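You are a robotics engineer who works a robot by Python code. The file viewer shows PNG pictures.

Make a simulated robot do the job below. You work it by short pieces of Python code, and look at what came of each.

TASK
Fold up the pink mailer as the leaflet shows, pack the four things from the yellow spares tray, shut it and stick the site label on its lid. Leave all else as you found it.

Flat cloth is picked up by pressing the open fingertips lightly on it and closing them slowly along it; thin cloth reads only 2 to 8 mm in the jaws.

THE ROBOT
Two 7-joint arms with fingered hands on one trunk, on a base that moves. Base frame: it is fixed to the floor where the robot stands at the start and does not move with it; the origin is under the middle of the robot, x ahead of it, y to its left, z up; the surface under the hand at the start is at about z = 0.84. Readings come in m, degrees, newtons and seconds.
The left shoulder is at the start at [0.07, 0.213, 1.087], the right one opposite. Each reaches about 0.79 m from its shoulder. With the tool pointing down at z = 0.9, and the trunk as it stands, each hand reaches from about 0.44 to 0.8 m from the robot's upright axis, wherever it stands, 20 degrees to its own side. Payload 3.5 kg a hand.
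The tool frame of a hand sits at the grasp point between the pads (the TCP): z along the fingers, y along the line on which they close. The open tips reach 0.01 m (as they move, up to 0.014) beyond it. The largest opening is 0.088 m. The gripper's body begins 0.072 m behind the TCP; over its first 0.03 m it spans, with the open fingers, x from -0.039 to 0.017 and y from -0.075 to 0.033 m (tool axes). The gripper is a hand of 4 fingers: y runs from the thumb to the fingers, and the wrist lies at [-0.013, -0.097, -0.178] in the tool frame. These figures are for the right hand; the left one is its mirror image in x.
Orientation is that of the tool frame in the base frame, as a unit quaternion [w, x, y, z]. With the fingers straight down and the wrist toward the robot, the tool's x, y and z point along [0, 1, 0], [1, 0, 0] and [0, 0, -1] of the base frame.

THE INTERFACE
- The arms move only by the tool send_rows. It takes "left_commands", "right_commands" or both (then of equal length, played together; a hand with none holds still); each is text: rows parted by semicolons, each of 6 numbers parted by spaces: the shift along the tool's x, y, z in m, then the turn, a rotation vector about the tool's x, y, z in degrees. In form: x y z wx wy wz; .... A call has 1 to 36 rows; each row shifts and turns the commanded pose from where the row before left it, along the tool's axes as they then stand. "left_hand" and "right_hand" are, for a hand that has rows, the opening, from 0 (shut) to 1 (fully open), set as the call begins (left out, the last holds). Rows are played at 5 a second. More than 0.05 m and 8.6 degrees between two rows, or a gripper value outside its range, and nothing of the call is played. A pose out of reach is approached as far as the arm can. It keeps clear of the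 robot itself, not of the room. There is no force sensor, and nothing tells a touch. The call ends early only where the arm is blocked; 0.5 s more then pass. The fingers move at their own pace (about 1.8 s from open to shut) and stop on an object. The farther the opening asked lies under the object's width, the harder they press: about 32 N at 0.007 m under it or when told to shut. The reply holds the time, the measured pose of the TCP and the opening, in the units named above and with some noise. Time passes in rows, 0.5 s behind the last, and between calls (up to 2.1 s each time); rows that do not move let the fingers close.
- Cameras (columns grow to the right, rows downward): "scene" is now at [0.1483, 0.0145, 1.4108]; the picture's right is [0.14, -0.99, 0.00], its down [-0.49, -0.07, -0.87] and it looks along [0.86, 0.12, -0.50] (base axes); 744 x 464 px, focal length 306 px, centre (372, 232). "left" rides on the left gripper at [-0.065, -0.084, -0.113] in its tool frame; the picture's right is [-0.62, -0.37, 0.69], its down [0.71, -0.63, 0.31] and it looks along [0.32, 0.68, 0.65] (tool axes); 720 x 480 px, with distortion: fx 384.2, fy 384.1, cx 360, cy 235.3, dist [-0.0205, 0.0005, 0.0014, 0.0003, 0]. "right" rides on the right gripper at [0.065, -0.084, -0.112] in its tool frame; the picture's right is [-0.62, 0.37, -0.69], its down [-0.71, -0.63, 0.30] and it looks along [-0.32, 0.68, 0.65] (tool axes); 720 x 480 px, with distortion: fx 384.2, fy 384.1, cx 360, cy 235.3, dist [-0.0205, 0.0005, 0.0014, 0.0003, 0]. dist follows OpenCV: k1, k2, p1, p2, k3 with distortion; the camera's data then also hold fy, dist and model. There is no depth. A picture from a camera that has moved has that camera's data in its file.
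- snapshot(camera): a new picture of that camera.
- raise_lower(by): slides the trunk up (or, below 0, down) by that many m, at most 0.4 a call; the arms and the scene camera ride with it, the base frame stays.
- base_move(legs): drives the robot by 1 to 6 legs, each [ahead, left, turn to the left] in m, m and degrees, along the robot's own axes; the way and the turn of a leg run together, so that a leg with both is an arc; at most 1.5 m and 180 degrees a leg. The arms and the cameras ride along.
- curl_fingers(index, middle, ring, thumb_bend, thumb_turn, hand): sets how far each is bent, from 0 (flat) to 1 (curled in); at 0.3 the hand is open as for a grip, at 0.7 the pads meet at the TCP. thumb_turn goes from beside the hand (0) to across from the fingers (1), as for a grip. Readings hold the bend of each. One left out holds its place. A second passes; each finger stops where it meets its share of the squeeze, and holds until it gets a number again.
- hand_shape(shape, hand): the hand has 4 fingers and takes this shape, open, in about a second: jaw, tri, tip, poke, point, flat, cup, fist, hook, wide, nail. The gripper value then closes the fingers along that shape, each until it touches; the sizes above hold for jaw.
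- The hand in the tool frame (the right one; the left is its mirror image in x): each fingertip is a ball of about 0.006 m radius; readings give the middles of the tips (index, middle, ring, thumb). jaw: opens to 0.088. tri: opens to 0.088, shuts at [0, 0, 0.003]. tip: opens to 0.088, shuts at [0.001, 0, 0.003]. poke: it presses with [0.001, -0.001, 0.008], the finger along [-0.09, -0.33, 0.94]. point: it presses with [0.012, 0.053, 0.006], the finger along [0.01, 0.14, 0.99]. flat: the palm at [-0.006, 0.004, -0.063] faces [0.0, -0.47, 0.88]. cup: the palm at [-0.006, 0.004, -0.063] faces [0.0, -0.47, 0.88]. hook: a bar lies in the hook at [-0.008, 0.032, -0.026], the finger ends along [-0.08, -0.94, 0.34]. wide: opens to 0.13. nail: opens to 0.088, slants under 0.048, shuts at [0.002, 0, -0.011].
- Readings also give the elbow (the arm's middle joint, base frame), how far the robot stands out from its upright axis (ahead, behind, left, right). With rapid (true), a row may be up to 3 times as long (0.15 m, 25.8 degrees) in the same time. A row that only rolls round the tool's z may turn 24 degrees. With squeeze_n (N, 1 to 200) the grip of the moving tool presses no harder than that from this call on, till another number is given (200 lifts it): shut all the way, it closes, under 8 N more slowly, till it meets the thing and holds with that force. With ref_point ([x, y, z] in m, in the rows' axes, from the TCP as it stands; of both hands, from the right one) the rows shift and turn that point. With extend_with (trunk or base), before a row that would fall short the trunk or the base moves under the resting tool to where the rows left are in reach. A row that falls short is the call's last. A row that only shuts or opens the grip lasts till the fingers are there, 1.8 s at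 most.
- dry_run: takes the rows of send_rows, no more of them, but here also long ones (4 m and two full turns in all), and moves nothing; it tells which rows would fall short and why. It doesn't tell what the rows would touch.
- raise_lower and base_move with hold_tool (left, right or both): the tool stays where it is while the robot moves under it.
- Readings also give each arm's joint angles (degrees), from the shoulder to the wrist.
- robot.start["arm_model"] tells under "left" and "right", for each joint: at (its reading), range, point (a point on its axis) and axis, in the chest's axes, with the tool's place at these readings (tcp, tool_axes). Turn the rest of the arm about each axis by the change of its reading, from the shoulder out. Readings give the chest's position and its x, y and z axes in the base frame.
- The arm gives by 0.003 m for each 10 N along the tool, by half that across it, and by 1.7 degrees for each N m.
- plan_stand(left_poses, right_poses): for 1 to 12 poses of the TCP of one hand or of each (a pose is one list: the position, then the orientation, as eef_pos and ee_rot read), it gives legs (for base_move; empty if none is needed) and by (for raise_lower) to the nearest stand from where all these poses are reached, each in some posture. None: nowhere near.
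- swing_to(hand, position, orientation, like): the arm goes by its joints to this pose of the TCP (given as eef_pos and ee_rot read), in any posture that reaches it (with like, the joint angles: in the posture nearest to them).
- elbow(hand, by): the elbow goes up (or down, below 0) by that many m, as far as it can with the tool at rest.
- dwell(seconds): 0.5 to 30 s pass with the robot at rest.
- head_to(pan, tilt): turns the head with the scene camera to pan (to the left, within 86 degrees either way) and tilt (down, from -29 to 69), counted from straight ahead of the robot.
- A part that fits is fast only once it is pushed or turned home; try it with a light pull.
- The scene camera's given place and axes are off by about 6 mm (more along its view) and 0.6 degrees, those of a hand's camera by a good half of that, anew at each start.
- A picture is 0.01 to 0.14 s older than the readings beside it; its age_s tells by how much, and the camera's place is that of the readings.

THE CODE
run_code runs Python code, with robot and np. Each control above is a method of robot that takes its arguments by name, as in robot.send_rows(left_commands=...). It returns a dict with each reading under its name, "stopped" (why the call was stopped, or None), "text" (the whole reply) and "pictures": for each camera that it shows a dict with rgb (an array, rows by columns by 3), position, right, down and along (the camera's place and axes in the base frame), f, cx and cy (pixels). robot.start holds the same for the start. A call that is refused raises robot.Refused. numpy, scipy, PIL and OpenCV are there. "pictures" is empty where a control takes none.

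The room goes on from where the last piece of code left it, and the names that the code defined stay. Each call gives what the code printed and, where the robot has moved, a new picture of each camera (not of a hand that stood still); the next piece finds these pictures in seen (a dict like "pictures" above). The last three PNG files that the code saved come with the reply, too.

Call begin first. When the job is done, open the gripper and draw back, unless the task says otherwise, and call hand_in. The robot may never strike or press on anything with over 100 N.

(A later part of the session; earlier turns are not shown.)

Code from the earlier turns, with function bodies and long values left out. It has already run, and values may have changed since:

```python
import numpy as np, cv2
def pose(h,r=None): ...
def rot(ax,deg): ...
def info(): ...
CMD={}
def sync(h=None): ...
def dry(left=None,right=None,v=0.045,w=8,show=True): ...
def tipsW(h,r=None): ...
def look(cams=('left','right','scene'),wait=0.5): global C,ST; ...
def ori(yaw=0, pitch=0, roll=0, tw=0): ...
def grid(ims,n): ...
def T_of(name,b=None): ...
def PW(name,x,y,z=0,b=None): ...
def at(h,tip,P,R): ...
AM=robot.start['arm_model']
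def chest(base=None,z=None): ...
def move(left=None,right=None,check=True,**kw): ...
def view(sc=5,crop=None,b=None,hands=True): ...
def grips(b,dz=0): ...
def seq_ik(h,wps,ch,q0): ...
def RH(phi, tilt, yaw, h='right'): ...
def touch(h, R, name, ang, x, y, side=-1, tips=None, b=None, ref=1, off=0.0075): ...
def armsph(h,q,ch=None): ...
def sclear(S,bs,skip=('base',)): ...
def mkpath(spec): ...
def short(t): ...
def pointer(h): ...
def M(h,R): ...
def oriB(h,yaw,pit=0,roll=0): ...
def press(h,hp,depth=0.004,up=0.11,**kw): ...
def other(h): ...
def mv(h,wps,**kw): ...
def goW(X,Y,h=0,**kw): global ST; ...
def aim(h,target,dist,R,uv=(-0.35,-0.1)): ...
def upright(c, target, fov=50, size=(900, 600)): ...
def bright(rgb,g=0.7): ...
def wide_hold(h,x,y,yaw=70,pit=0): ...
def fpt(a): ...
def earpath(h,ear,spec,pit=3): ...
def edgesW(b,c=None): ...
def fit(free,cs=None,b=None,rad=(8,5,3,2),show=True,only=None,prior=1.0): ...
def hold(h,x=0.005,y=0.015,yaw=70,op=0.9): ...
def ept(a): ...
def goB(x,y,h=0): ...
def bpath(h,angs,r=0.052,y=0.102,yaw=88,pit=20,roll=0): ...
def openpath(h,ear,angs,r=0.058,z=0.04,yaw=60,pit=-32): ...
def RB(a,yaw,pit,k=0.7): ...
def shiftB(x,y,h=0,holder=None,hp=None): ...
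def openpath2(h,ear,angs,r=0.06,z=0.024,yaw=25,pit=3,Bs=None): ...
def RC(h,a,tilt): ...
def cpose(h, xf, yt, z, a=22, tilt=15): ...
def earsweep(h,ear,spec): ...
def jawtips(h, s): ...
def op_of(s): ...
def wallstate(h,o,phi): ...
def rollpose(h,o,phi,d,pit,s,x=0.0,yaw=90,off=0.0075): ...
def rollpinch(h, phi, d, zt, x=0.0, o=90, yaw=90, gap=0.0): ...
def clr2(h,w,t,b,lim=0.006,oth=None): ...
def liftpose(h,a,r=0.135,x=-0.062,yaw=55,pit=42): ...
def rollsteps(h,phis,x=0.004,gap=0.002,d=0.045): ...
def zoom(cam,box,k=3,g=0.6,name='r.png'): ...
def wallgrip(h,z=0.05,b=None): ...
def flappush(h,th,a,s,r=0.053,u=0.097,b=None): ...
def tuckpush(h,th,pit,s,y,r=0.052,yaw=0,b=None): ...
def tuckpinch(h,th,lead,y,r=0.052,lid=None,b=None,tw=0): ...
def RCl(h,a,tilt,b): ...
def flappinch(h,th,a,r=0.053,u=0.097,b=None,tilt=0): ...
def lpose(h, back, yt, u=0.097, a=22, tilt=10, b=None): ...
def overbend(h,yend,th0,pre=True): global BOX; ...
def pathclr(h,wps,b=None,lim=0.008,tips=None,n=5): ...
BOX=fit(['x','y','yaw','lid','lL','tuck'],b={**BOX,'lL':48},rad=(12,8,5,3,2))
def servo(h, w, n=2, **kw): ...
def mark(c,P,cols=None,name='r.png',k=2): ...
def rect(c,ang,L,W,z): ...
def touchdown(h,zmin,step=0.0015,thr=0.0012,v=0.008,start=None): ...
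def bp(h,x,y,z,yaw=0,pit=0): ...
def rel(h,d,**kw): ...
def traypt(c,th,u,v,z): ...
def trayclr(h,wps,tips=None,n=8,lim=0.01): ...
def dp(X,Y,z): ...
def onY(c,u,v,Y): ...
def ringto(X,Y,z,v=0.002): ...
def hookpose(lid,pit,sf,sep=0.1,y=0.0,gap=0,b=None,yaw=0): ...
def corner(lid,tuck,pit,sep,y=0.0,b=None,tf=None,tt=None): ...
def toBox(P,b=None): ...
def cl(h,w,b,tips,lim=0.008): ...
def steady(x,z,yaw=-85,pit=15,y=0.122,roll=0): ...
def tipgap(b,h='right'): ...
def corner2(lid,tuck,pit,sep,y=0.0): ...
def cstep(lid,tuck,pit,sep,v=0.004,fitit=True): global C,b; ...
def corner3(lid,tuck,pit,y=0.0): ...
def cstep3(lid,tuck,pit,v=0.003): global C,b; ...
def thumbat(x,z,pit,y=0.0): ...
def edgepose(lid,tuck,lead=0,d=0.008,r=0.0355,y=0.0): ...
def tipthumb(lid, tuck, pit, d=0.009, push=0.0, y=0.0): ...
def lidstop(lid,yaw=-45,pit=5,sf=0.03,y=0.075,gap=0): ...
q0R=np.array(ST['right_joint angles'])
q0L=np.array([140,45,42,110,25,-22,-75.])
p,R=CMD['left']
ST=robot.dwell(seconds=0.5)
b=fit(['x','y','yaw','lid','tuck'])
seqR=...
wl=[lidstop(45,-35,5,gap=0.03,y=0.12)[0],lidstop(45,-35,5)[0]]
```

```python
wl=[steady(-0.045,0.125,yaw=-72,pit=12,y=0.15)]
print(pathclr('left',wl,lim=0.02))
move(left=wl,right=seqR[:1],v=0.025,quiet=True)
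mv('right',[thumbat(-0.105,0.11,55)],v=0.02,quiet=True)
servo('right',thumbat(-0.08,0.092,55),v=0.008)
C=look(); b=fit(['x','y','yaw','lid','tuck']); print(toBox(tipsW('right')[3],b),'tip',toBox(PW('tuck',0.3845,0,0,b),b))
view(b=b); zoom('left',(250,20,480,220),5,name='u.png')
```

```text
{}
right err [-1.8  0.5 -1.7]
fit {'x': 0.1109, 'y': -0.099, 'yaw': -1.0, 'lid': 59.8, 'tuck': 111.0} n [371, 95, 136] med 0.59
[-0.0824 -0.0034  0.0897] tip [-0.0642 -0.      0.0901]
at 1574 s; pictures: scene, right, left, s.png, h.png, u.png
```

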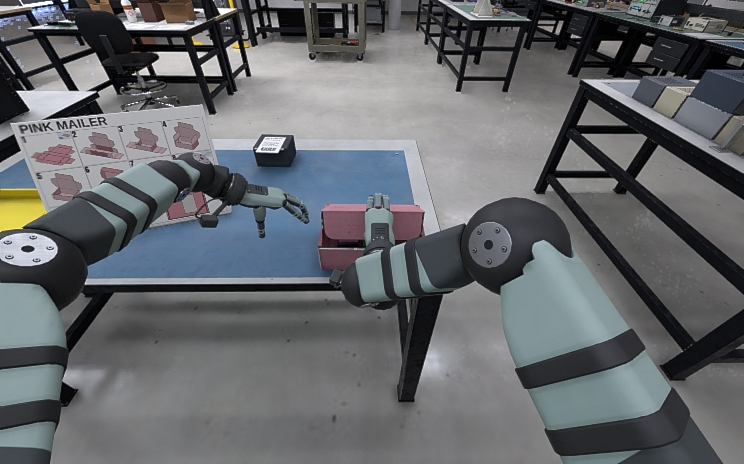

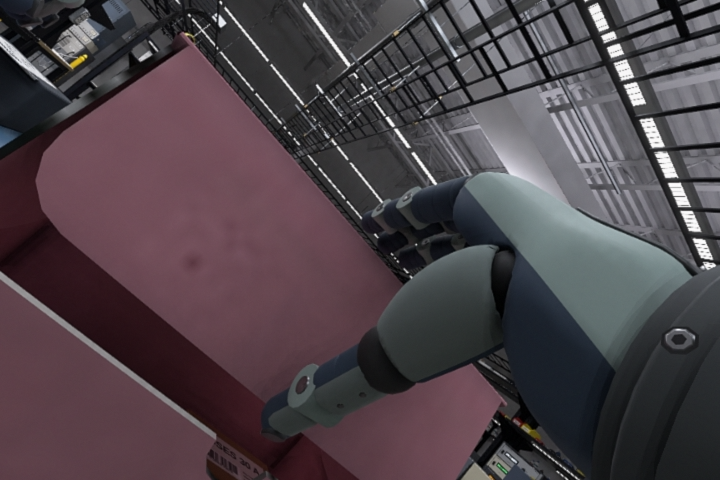

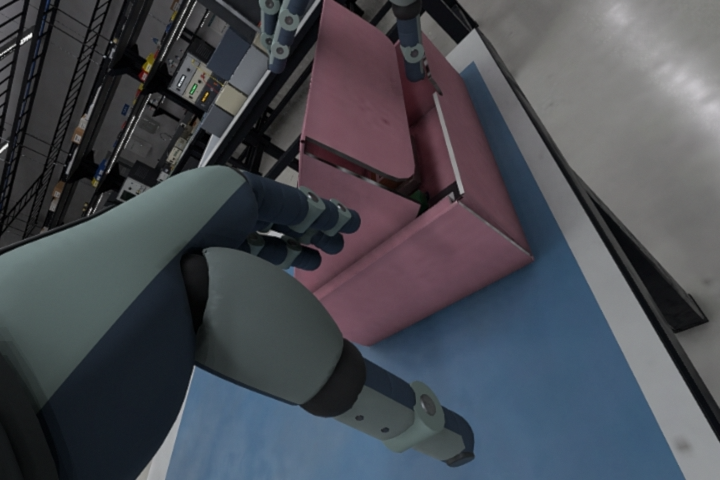

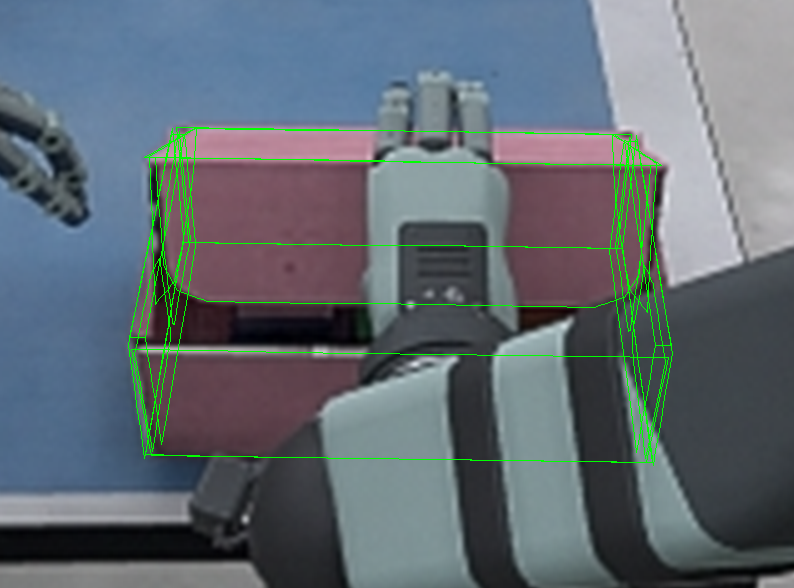

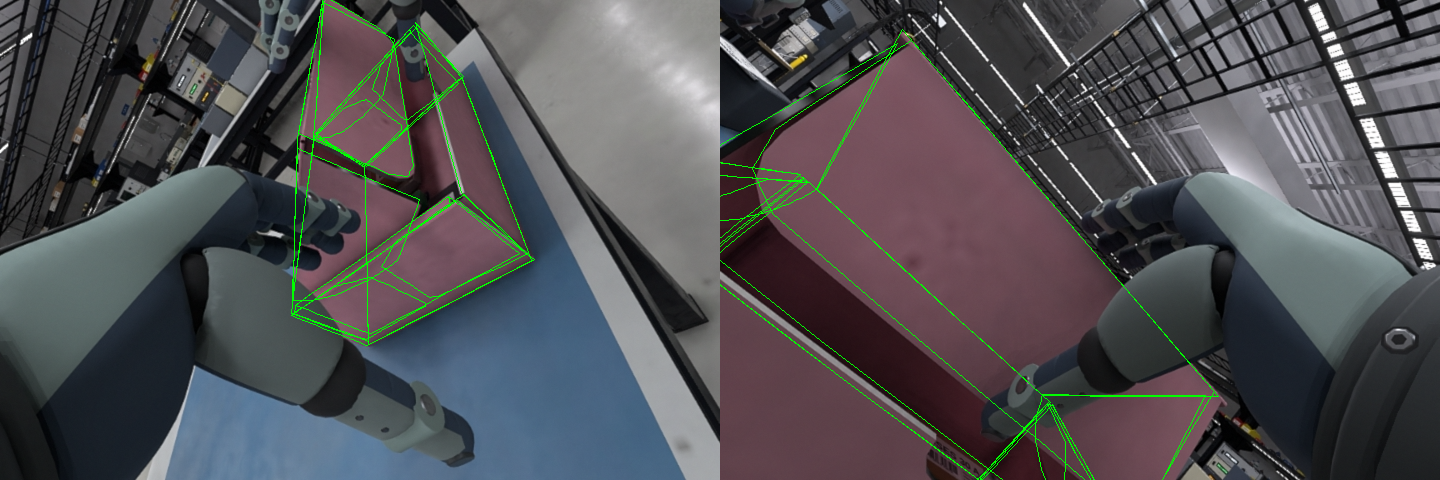

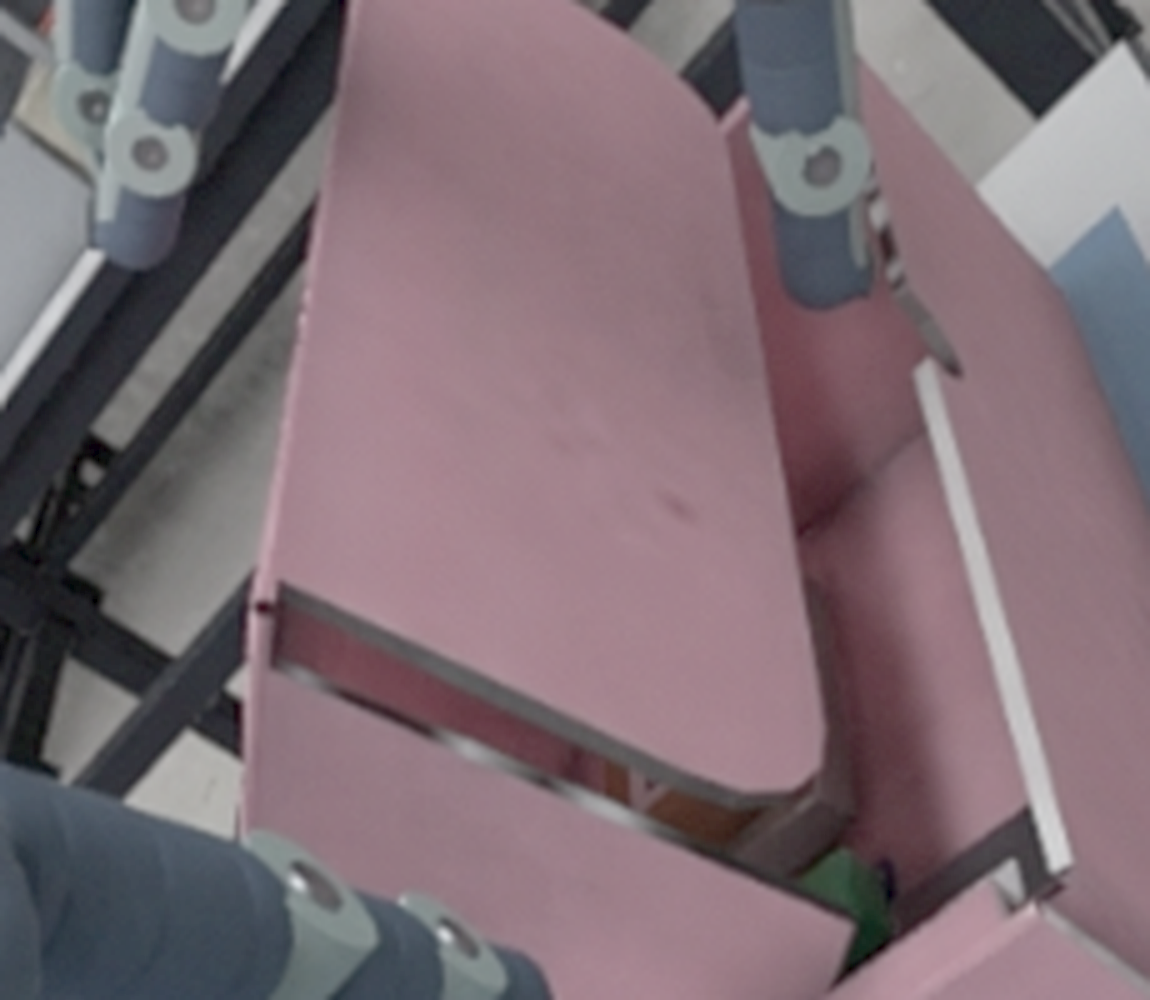

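```python
BOX.update({k:b[k] for k in ['lid','tuck']})
c=C['left']; t=tipsW('right')[3]
v=onY(c,414.4-0.5,73.6-0.5,t[1]); print('thumb seen-read',(v-t).round(4))
e=pose('right')[0]-CMD['right'][0]; print(e)
def mvc(wps,e,**kw): mv('right',[(p-e,R) for p,R in wps],**kw)
e=pose('right')[0]-thumbat(-0.08,0.092,55)[0]
mv('right',[tipthumb(59.8,111,55,d=0.0,push=-0.003)[0],tipthumb(59.8,111,55,d=0.011,push=-0.002)[0]],v=0.004)
C=look(('left',)); z1=zoom('left',(280,0,480,200),4,name=None); print(toBox(tipsW('right')[3]))
mv('right',[tipthumb(56,111,62,d=0.011)[0],tipthumb(52,111,68,d=0.011)[0]],v=0.004,w=1.5)
C=look(); z2=zoom('left',(280,0,480,200),4,name=None)
b=fit(['x','y','yaw','lid','tuck'],b={**BOX,'lid':52}); print(toBox(tipsW('right')[3],b),'tip',toBox(PW('tuck',0.3845,0,0,b),b),ST['right_fingertips'][3])
view(b=b); grid([z1,z2],2).save('u.png')
```

```text
thumb seen-read [0.0023 0.     0.0031]
[-0.0017  0.0004 -0.0014]
left at [0.053  0.0963 0.9626] err mm [3.1 1.2 0.3] deg [ 0.   0.1 -0.2] open 0.0875
right at [ 0.0769 -0.1025  0.9606] err mm [-0.4 -1.8 -1.5] deg [ 0.1 -0.   0.1] open 0.0859
[-0.0607 -0.0021  0.0748]
left at [0.0531 0.0962 0.9625] err mm [3.3 1.1 0.2] deg [ 0.2  0.2 -0.2] open 0.0875
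right at [ 0.0739 -0.1011  0.9897] err mm [-0.2 -0.4 -0.3] deg [-0.1 -0.   0.3] open 0.0794
fit {'x': 0.1107, 'y': -0.0984, 'yaw': -1.0, 'lid': 51.0, 'tuck': 111.6} n [398, 153, 180] med 0.60
[-0.0544 -0.0038  0.0985] tip [-0.0598  0.      0.1121] [-0.0001, -0.0499, 0.0011]
at 1583 s; pictures: scene, right, s.png, h.png, u.png
```

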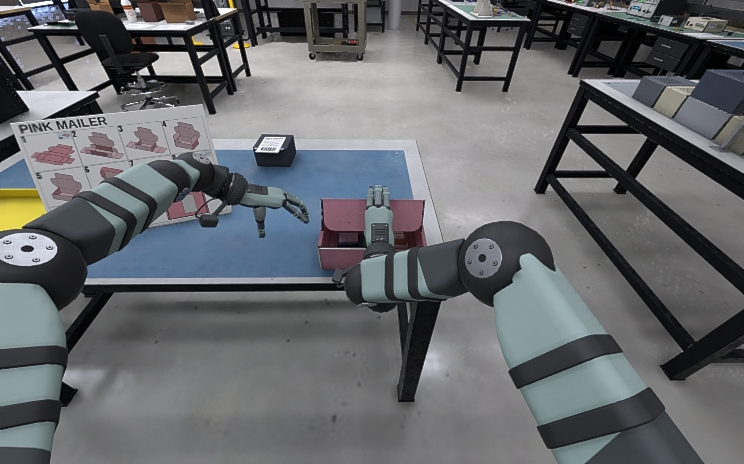

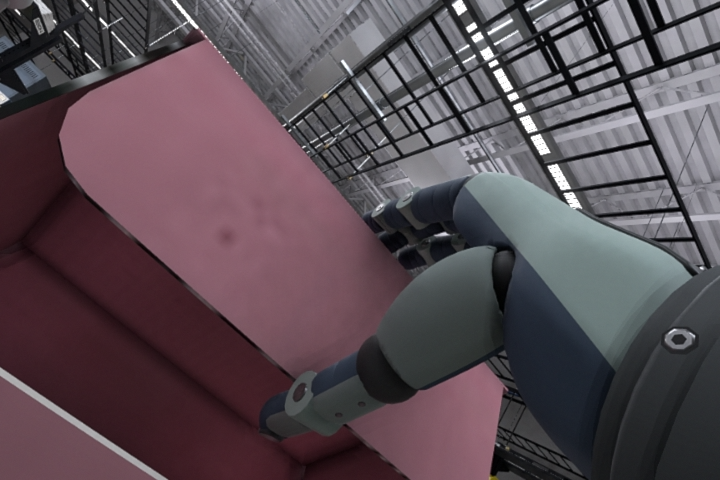

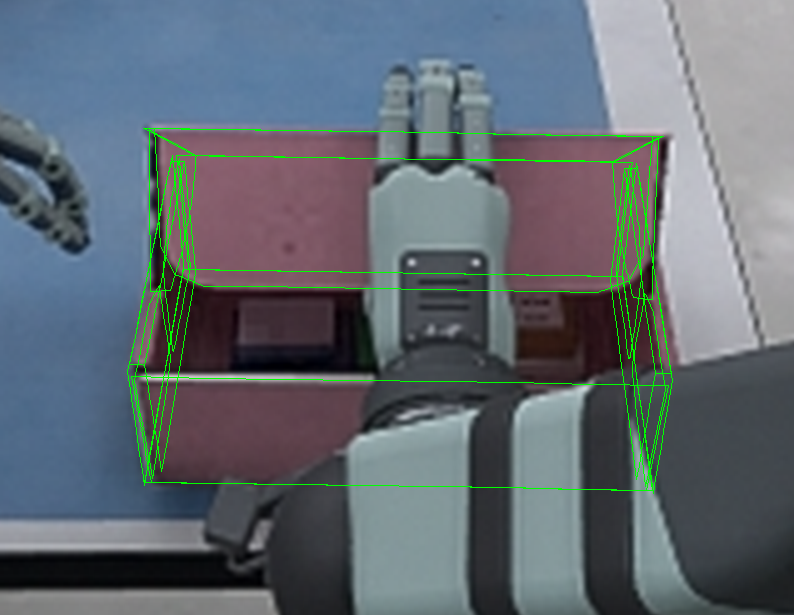

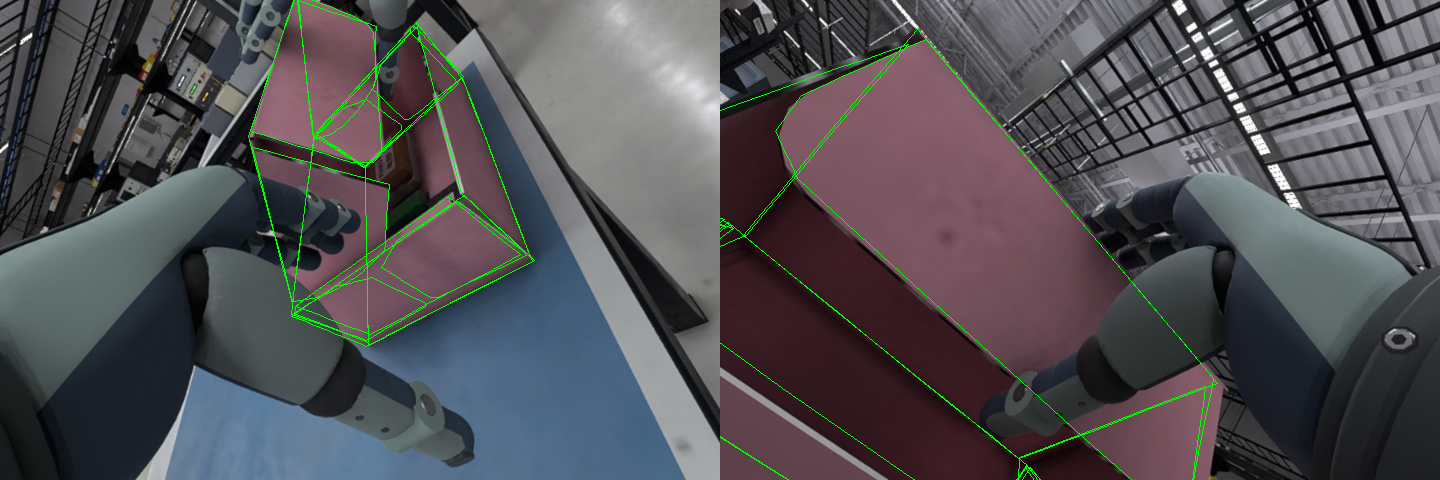

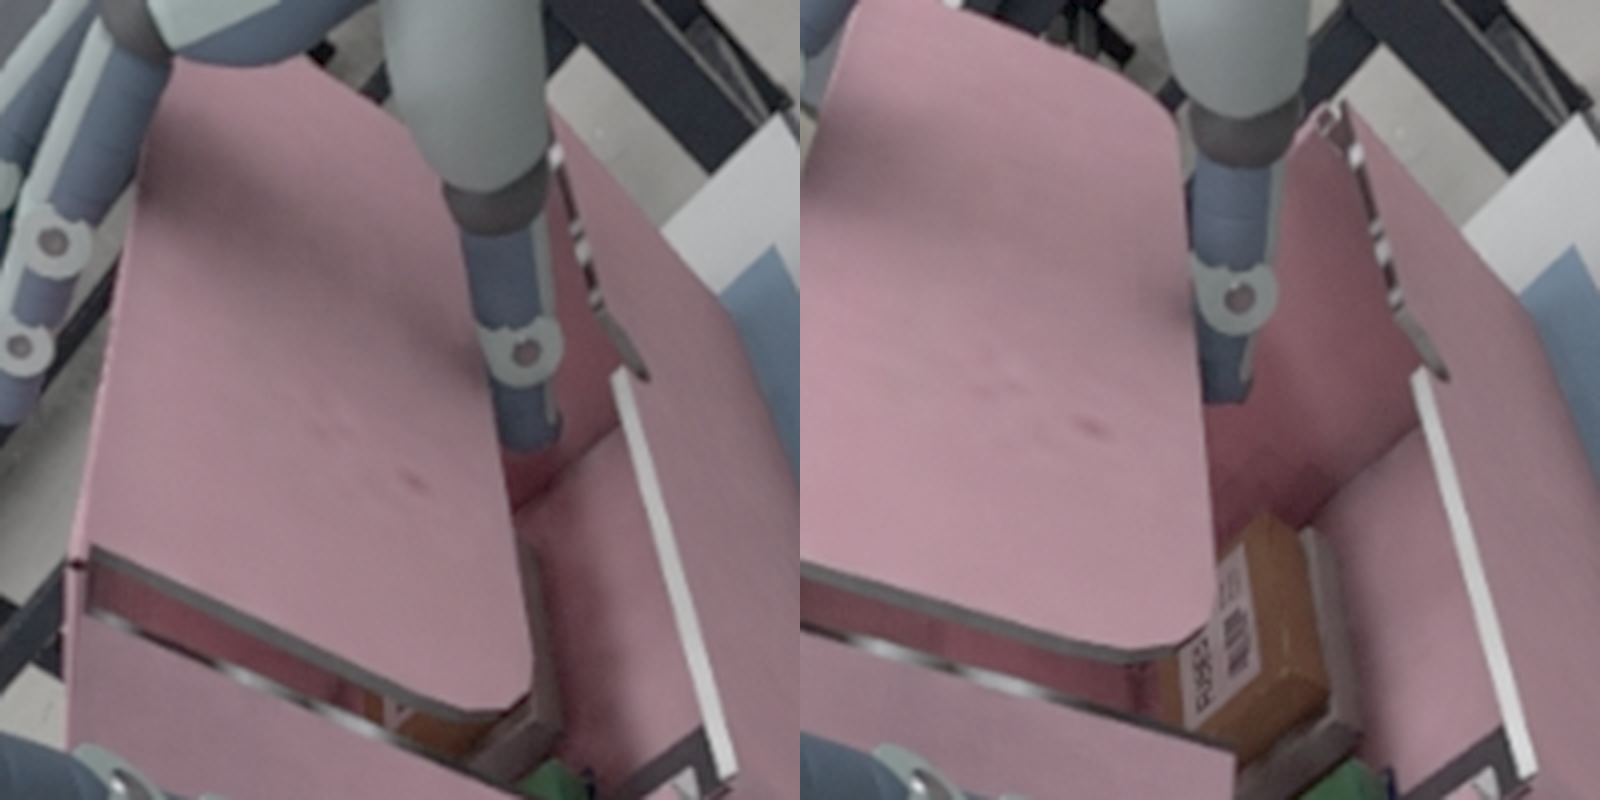

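```python
print(ST['right_fingertips'])
mv('right',[tipthumb(51,111.5,79,d=0.011)[0]],v=0.004,w=1.5,quiet=True)
BOX.update(lid=50,tuck=111.5)
wl=[lidstop(50,-55,8,gap=0.04,y=0.15)[0],lidstop(50,-40,5,gap=0.025,y=0.08)[0],lidstop(50,-40,5,gap=0.008,y=0.08)[0]]
print(pathclr('left',wl,lim=0.02))
mv('left',wl[:2],v=0.02,quiet=True); servo('left',wl[2],v=0.008)
C=look(); b=fit(['x','y','yaw','lid','tuck']); print(toBox(tipsW('right')[3],b),'tip',toBox(PW('tuck',0.3845,0,0,b),b)); tipgap(b,'left')
view(b=b)
```

```text
[[0.0056, 0.0493, 0.0023], [-0.0101, 0.0503, 0.004], [-0.0226, 0.0506, -0.0003], [-0.0001, -0.0499, 0.0011]]
{'f0/lid': 9, 'f1/lid': 14}
left err [ 0.2  0.3 -1.4]
fit {'x': 0.1093, 'y': -0.0999, 'yaw': -0.6, 'lid': 49.1, 'tuck': 108.7} n [270, 117, 241] med 0.60
[-0.0518 -0.0034  0.1035] tip [-0.062   0.      0.1181]
lid along [-0.0309 -0.039  -0.0439] gap [ 5.6 11.1 20.3]
tuck along [0.0355] gap [22.5]
at 1598 s; pictures: scene, right, left, s.png, h.png
```

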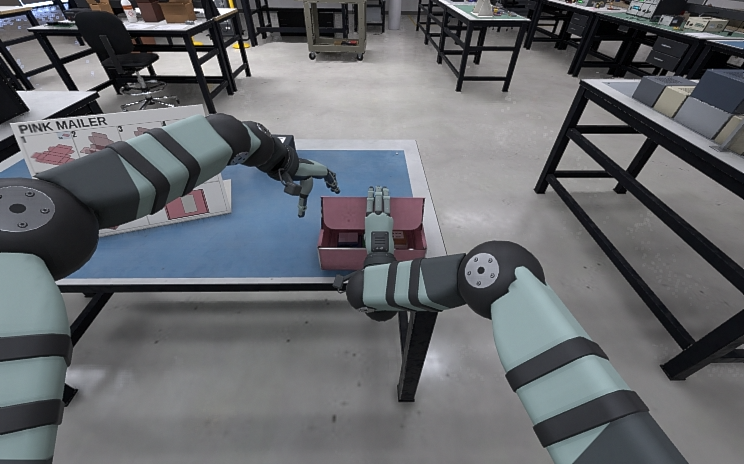

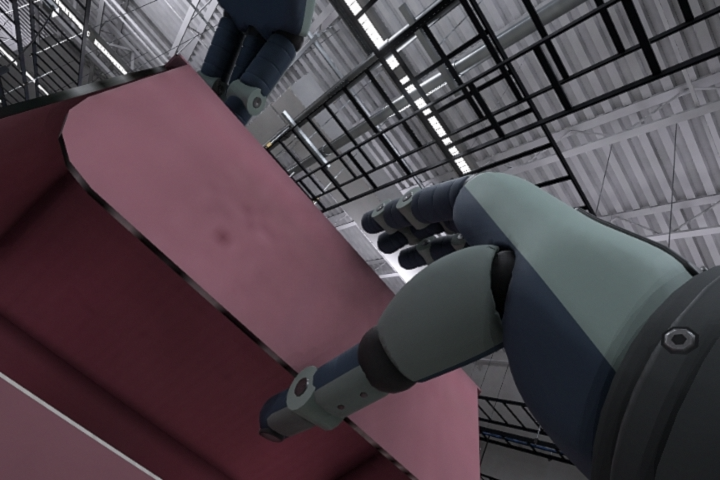

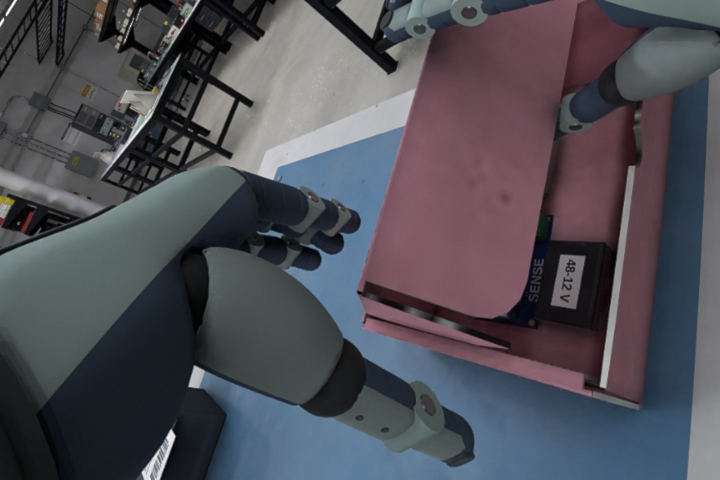

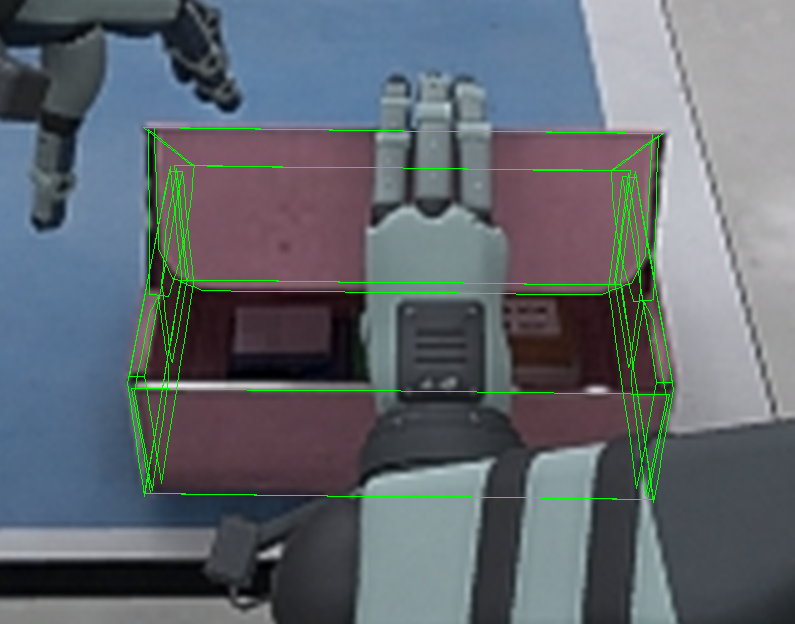

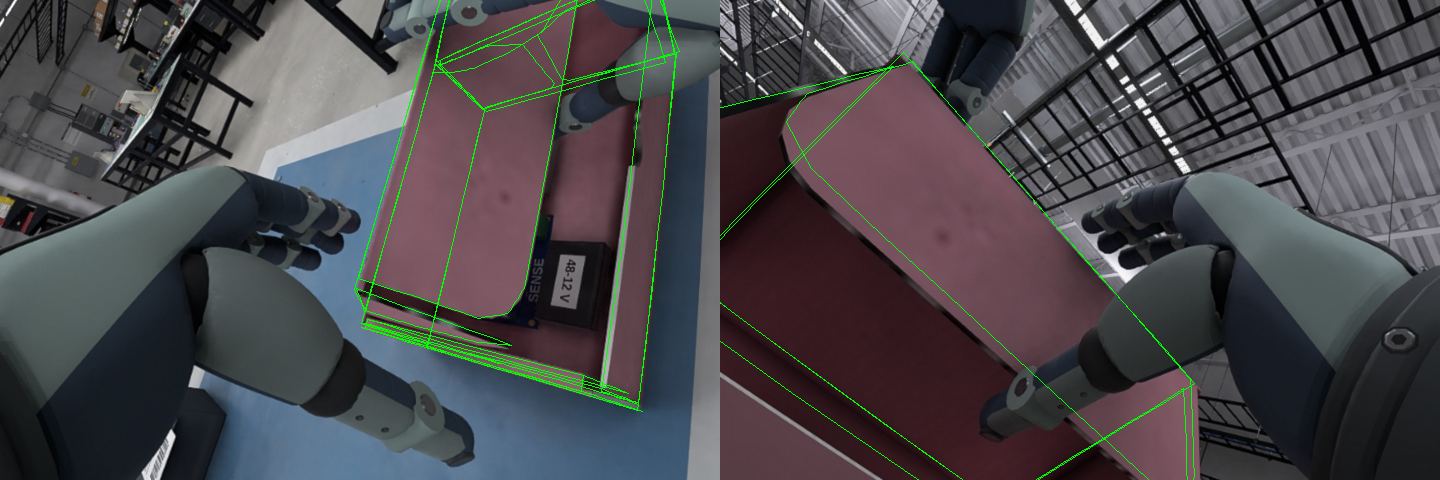

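```python
nl=-T_of('lid',b)[1][:,2]; e0=pose('left')[0]-CMD['left'][0]
for i in range(6):
    rel('left',-nl*0.0016,v=0.003,quiet=True,check=False)
    print(round(((pose('left')[0]-CMD['left'][0]-e0)@nl)*1000,1),ST['left_fingertips'][0],ST['right_fingertips'][3],(pose('right')[0]-CMD['right'][0]).round(4))
C=look(); b=fit(['x','y','yaw','lid','tuck']); tipgap(b,'left'); zoom('left',(280,60,640,360),3,name='u.png')
```

```text
0.6 [-0.0045, 0.0486, 0.0017] [-0.0005, -0.0494, 0.0009] [-0.0019 -0.0015  0.0003]
1.5 [-0.0045, 0.0486, 0.0017] [-0.0005, -0.0494, 0.0009] [-0.0019 -0.0015  0.0003]
0.9 [-0.0045, 0.0486, 0.0017] [-0.0005, -0.0494, 0.0009] [-0.0019 -0.0015  0.0003]
1.0 [-0.0045, 0.0486, 0.0017] [-0.0005, -0.0494, 0.0009] [-0.0019 -0.0015  0.0003]
1.4 [-0.0045, 0.0486, 0.0017] [-0.0005, -0.0494, 0.0009] [-0.0019 -0.0015  0.0003]
0.8 [-0.005, 0.0498, 0.0026] [0.0009, -0.0521, 0.0013] [-0.0019 -0.0015  0.0002]
fit {'x': 0.11, 'y': -0.1, 'yaw': -0.8, 'lid': 49.5, 'tuck': 108.6} n [271, 120, 235] med 0.55
lid along [-0.0305 -0.0388 -0.0437] gap [-1.9  3.  12.2]
tuck along [0.0427] gap [25.7]
at 1608 s; pictures: scene, left, u.png
```

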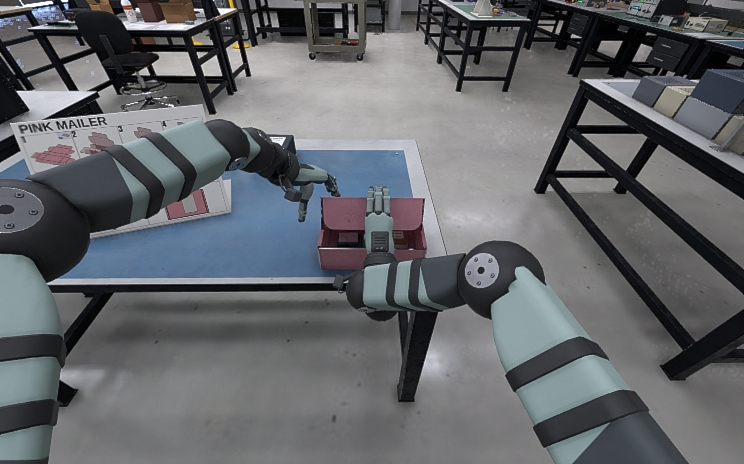

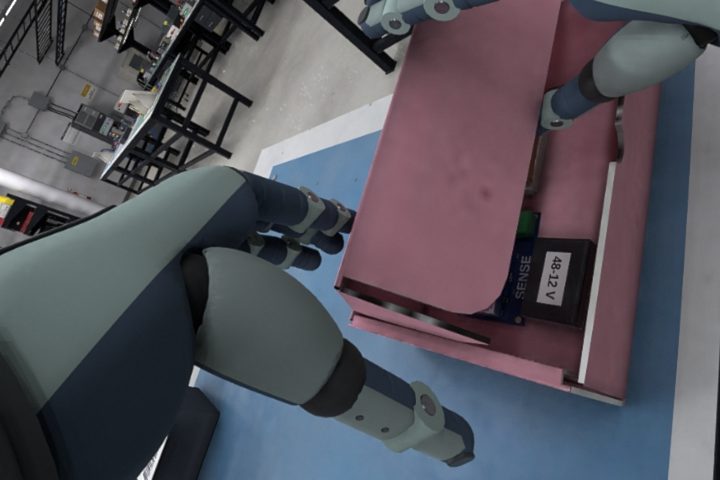

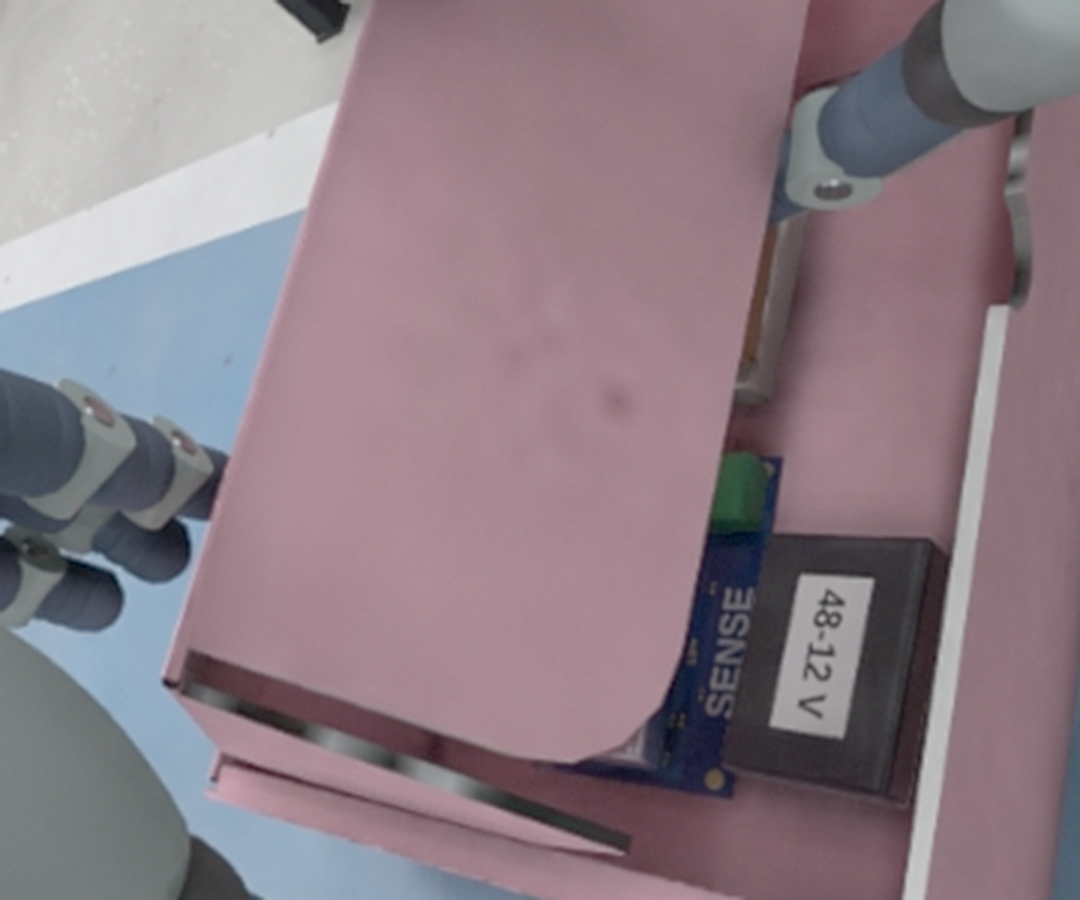

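```python
BOX.update({k:b[k] for k in ['x','y','yaw','lid','tuck']})
E0=PW('tuck',0.3845,0,0); p0,R0=CMD['right']; loc=R0.T@(E0-p0); print('edge in tool',loc.round(4))
def arcpose(tuck,pit,push=0.0015,dd=0):
    bb={**BOX,'tuck':tuck}; R=oriB('right',0,pit); E=PW('tuck',0.3845,0,0,bb)
    return (E-R@(loc+[0,-push,-dd]),R)
wr=[arcpose(t,79) for t in (108.6,104,98,92,85)]
mv('right',wr,v=0.003); print(ST['right_fingertips'][3],ST['left_fingertips'][0])
C=look(); b=fit(['x','y','yaw','lid','tuck'],b={**BOX,'tuck':85}); view(b=b)
```

```text
edge in tool [ 0.0013 -0.038  -0.0135]
left at [0.0705 0.0155 1.0082] err mm [1.9 2.2 0.7] deg [-0.2  0.2 -0.2] open 0.0876
right at [ 0.0411 -0.1009  1.0145] err mm [-3.2 -0.5 -0.8] deg [-0.2 -0.4  0.1] open 0.0805
[0.0001, -0.0494, 0.001] [-0.0048, 0.0503, 0.0021]
fit {'x': 0.1099, 'y': -0.0998, 'yaw': -0.7, 'lid': 49.2, 'tuck': 89.1} n [276, 99, 231] med 0.60
at 1616 s; pictures: scene, right, s.png, h.png
```

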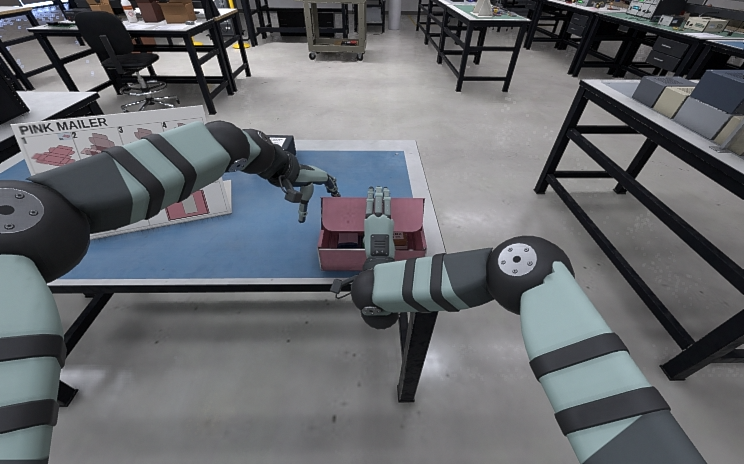

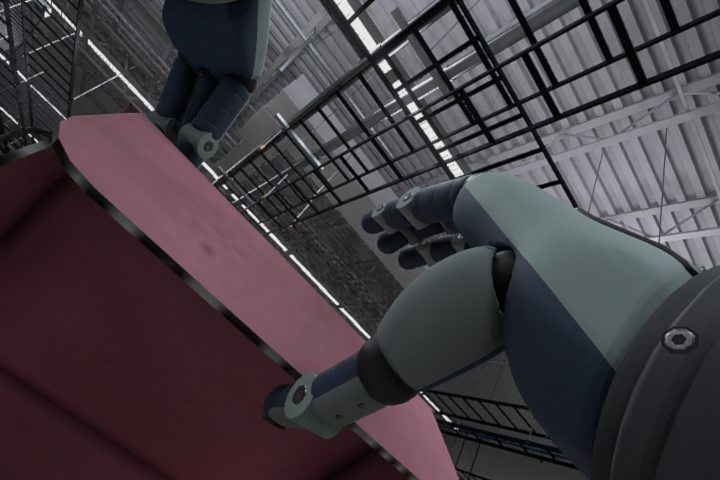

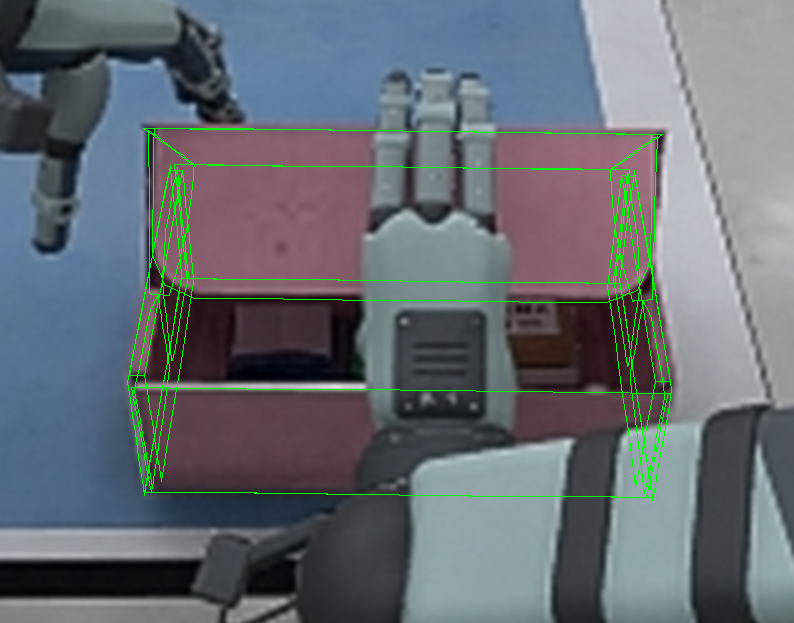

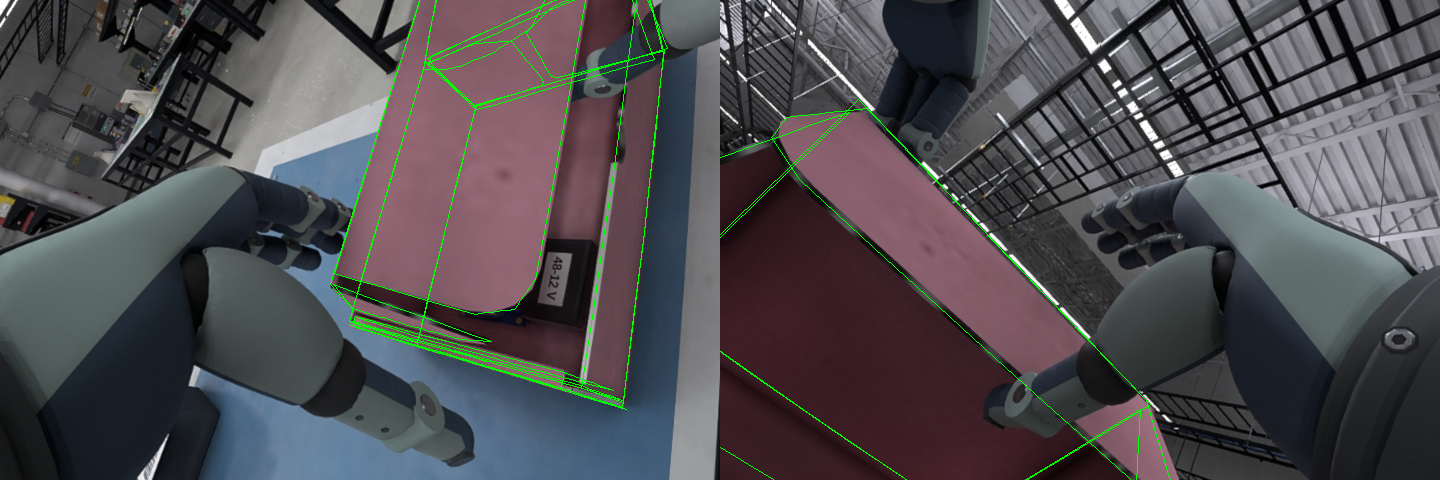

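```python
def ballunder(tuck,pit,r=0.057):
    bb={**BOX,'tuck':tuck}; return at('right',(0,-0.0495,0.001),PW('tuck',0.312+r,0,0.009,bb),oriB('right',0,pit))
wr=[arcpose(t,p,dd=d) for t,p,d in ((78,79,0.002),(70,79,0.004),(62,78,0.005),(55,77,0.005))]
w2=[arcpose(46,75,dd=0.005),ballunder(36,72),ballunder(27,68)]
print(pathclr('right',wr+w2,b={**BOX,'tuck':0,'lid':90},lim=0.02),[toBox(w[0]).round(3) for w in wr+w2])
mv('right',wr,v=0.004); print(ST['right_fingertips'][3],ST['left_fingertips'][0])
C=look(); b=fit(['x','y','yaw','lid','tuck'],b={**BOX,'tuck':56}); view(b=b)
```

```text
{} [array([-0.069, -0.001,  0.177]), array([-0.073, -0.001,  0.186]), array([-0.075, -0.001,  0.194]), array([-0.077, -0.001,  0.202]), array([-0.077, -0.001,  0.213]), array([-0.076,  0.   ,  0.228]), array([-0.073,  0.   ,  0.236])]
left at [0.0699 0.0147 1.0089] err mm [1.3 1.5 1.4] deg [-0.2 -0.1 -0. ] open 0.0876
right at [ 0.0302 -0.0997  1.0474] err mm [-3.   0.5  0.7] deg [-0.1 -0.1  0.1] open 0.0777
[0.0014, -0.0476, 0.001] [-0.0048, 0.0505, 0.0002]
fit {'x': 0.1102, 'y': -0.1003, 'yaw': -0.7, 'lid': 47.8, 'tuck': 60.4} n [321, 81, 228] med 0.50
at 1624 s; pictures: scene, right, s.png, h.png
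```

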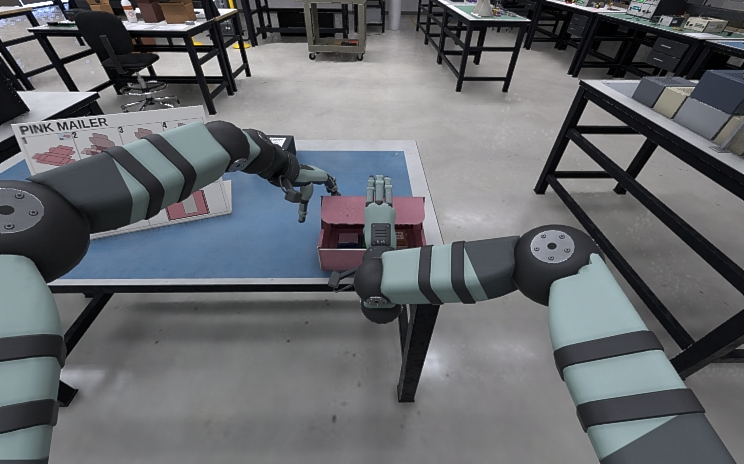

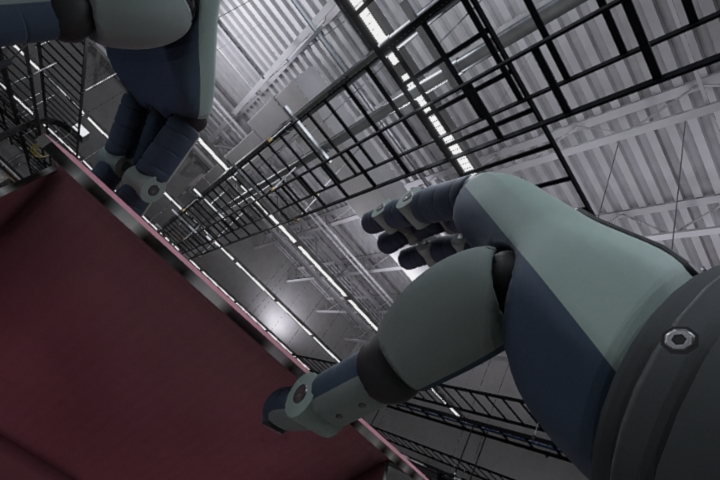

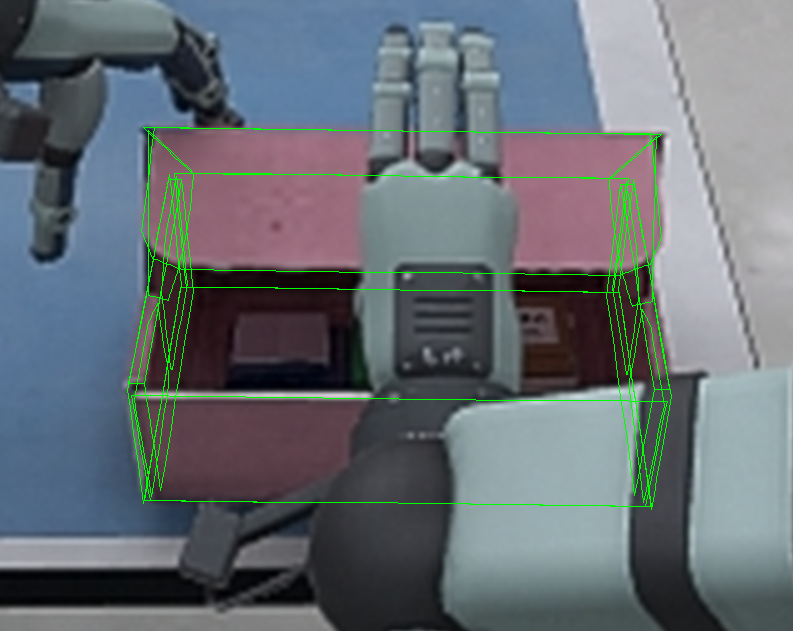

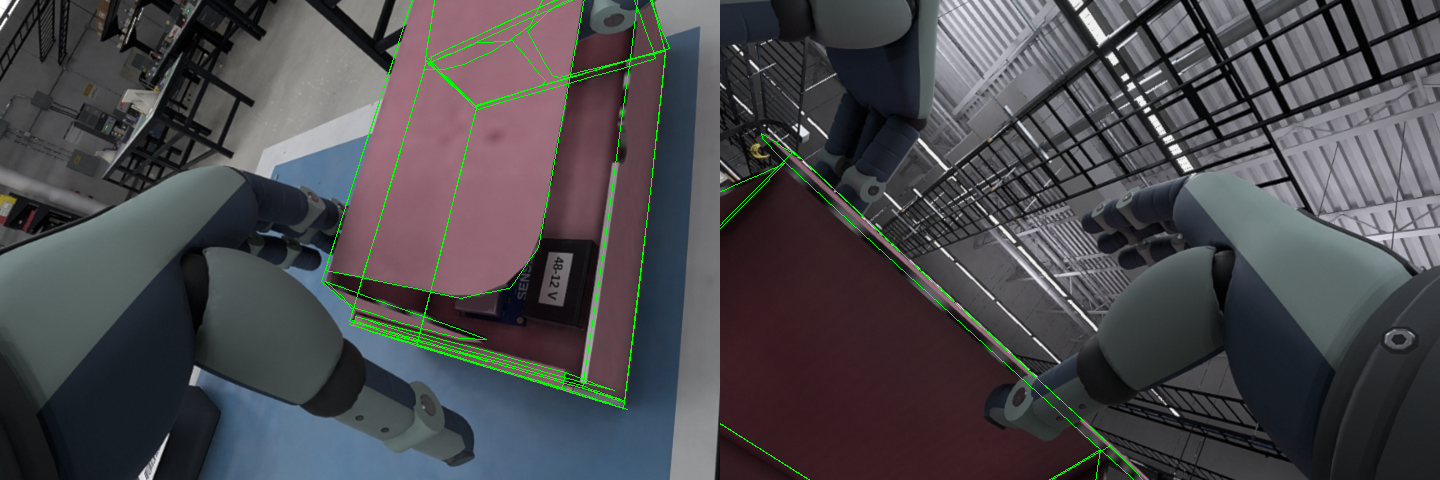

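```python
BOX.update(lid=47.5)
w2=[arcpose(48,75,dd=0.007),ballunder(37,72),ballunder(27,68)]
mv('right',w2,v=0.004); print(ST['right_fingertips'][3],ST['left_fingertips'][0])
C=look(); b=fit(['x','y','yaw','lid','tuck'],b={**BOX,'tuck':30}); view(b=b)
```

```text
left at [0.0688 0.0146 1.0076] err mm [0.2 1.4 0.1] deg [-0.3 -0.1 -0.3] open 0.0876
right at [ 0.0397 -0.0987  1.0865] err mm [-1.8  0.4 -0.3] deg [-0.1 -0.1  0.1] open 0.0758
[0.0007, -0.0477, 0.0016] [-0.0056, 0.0507, 0.0026]
fit {'x': 0.1095, 'y': -0.1004, 'yaw': -0.7, 'lid': 48.9, 'tuck': 19.9} n [400, 47, 96] med 0.50
at 1632 s; pictures: scene, right, s.png, h.png
```

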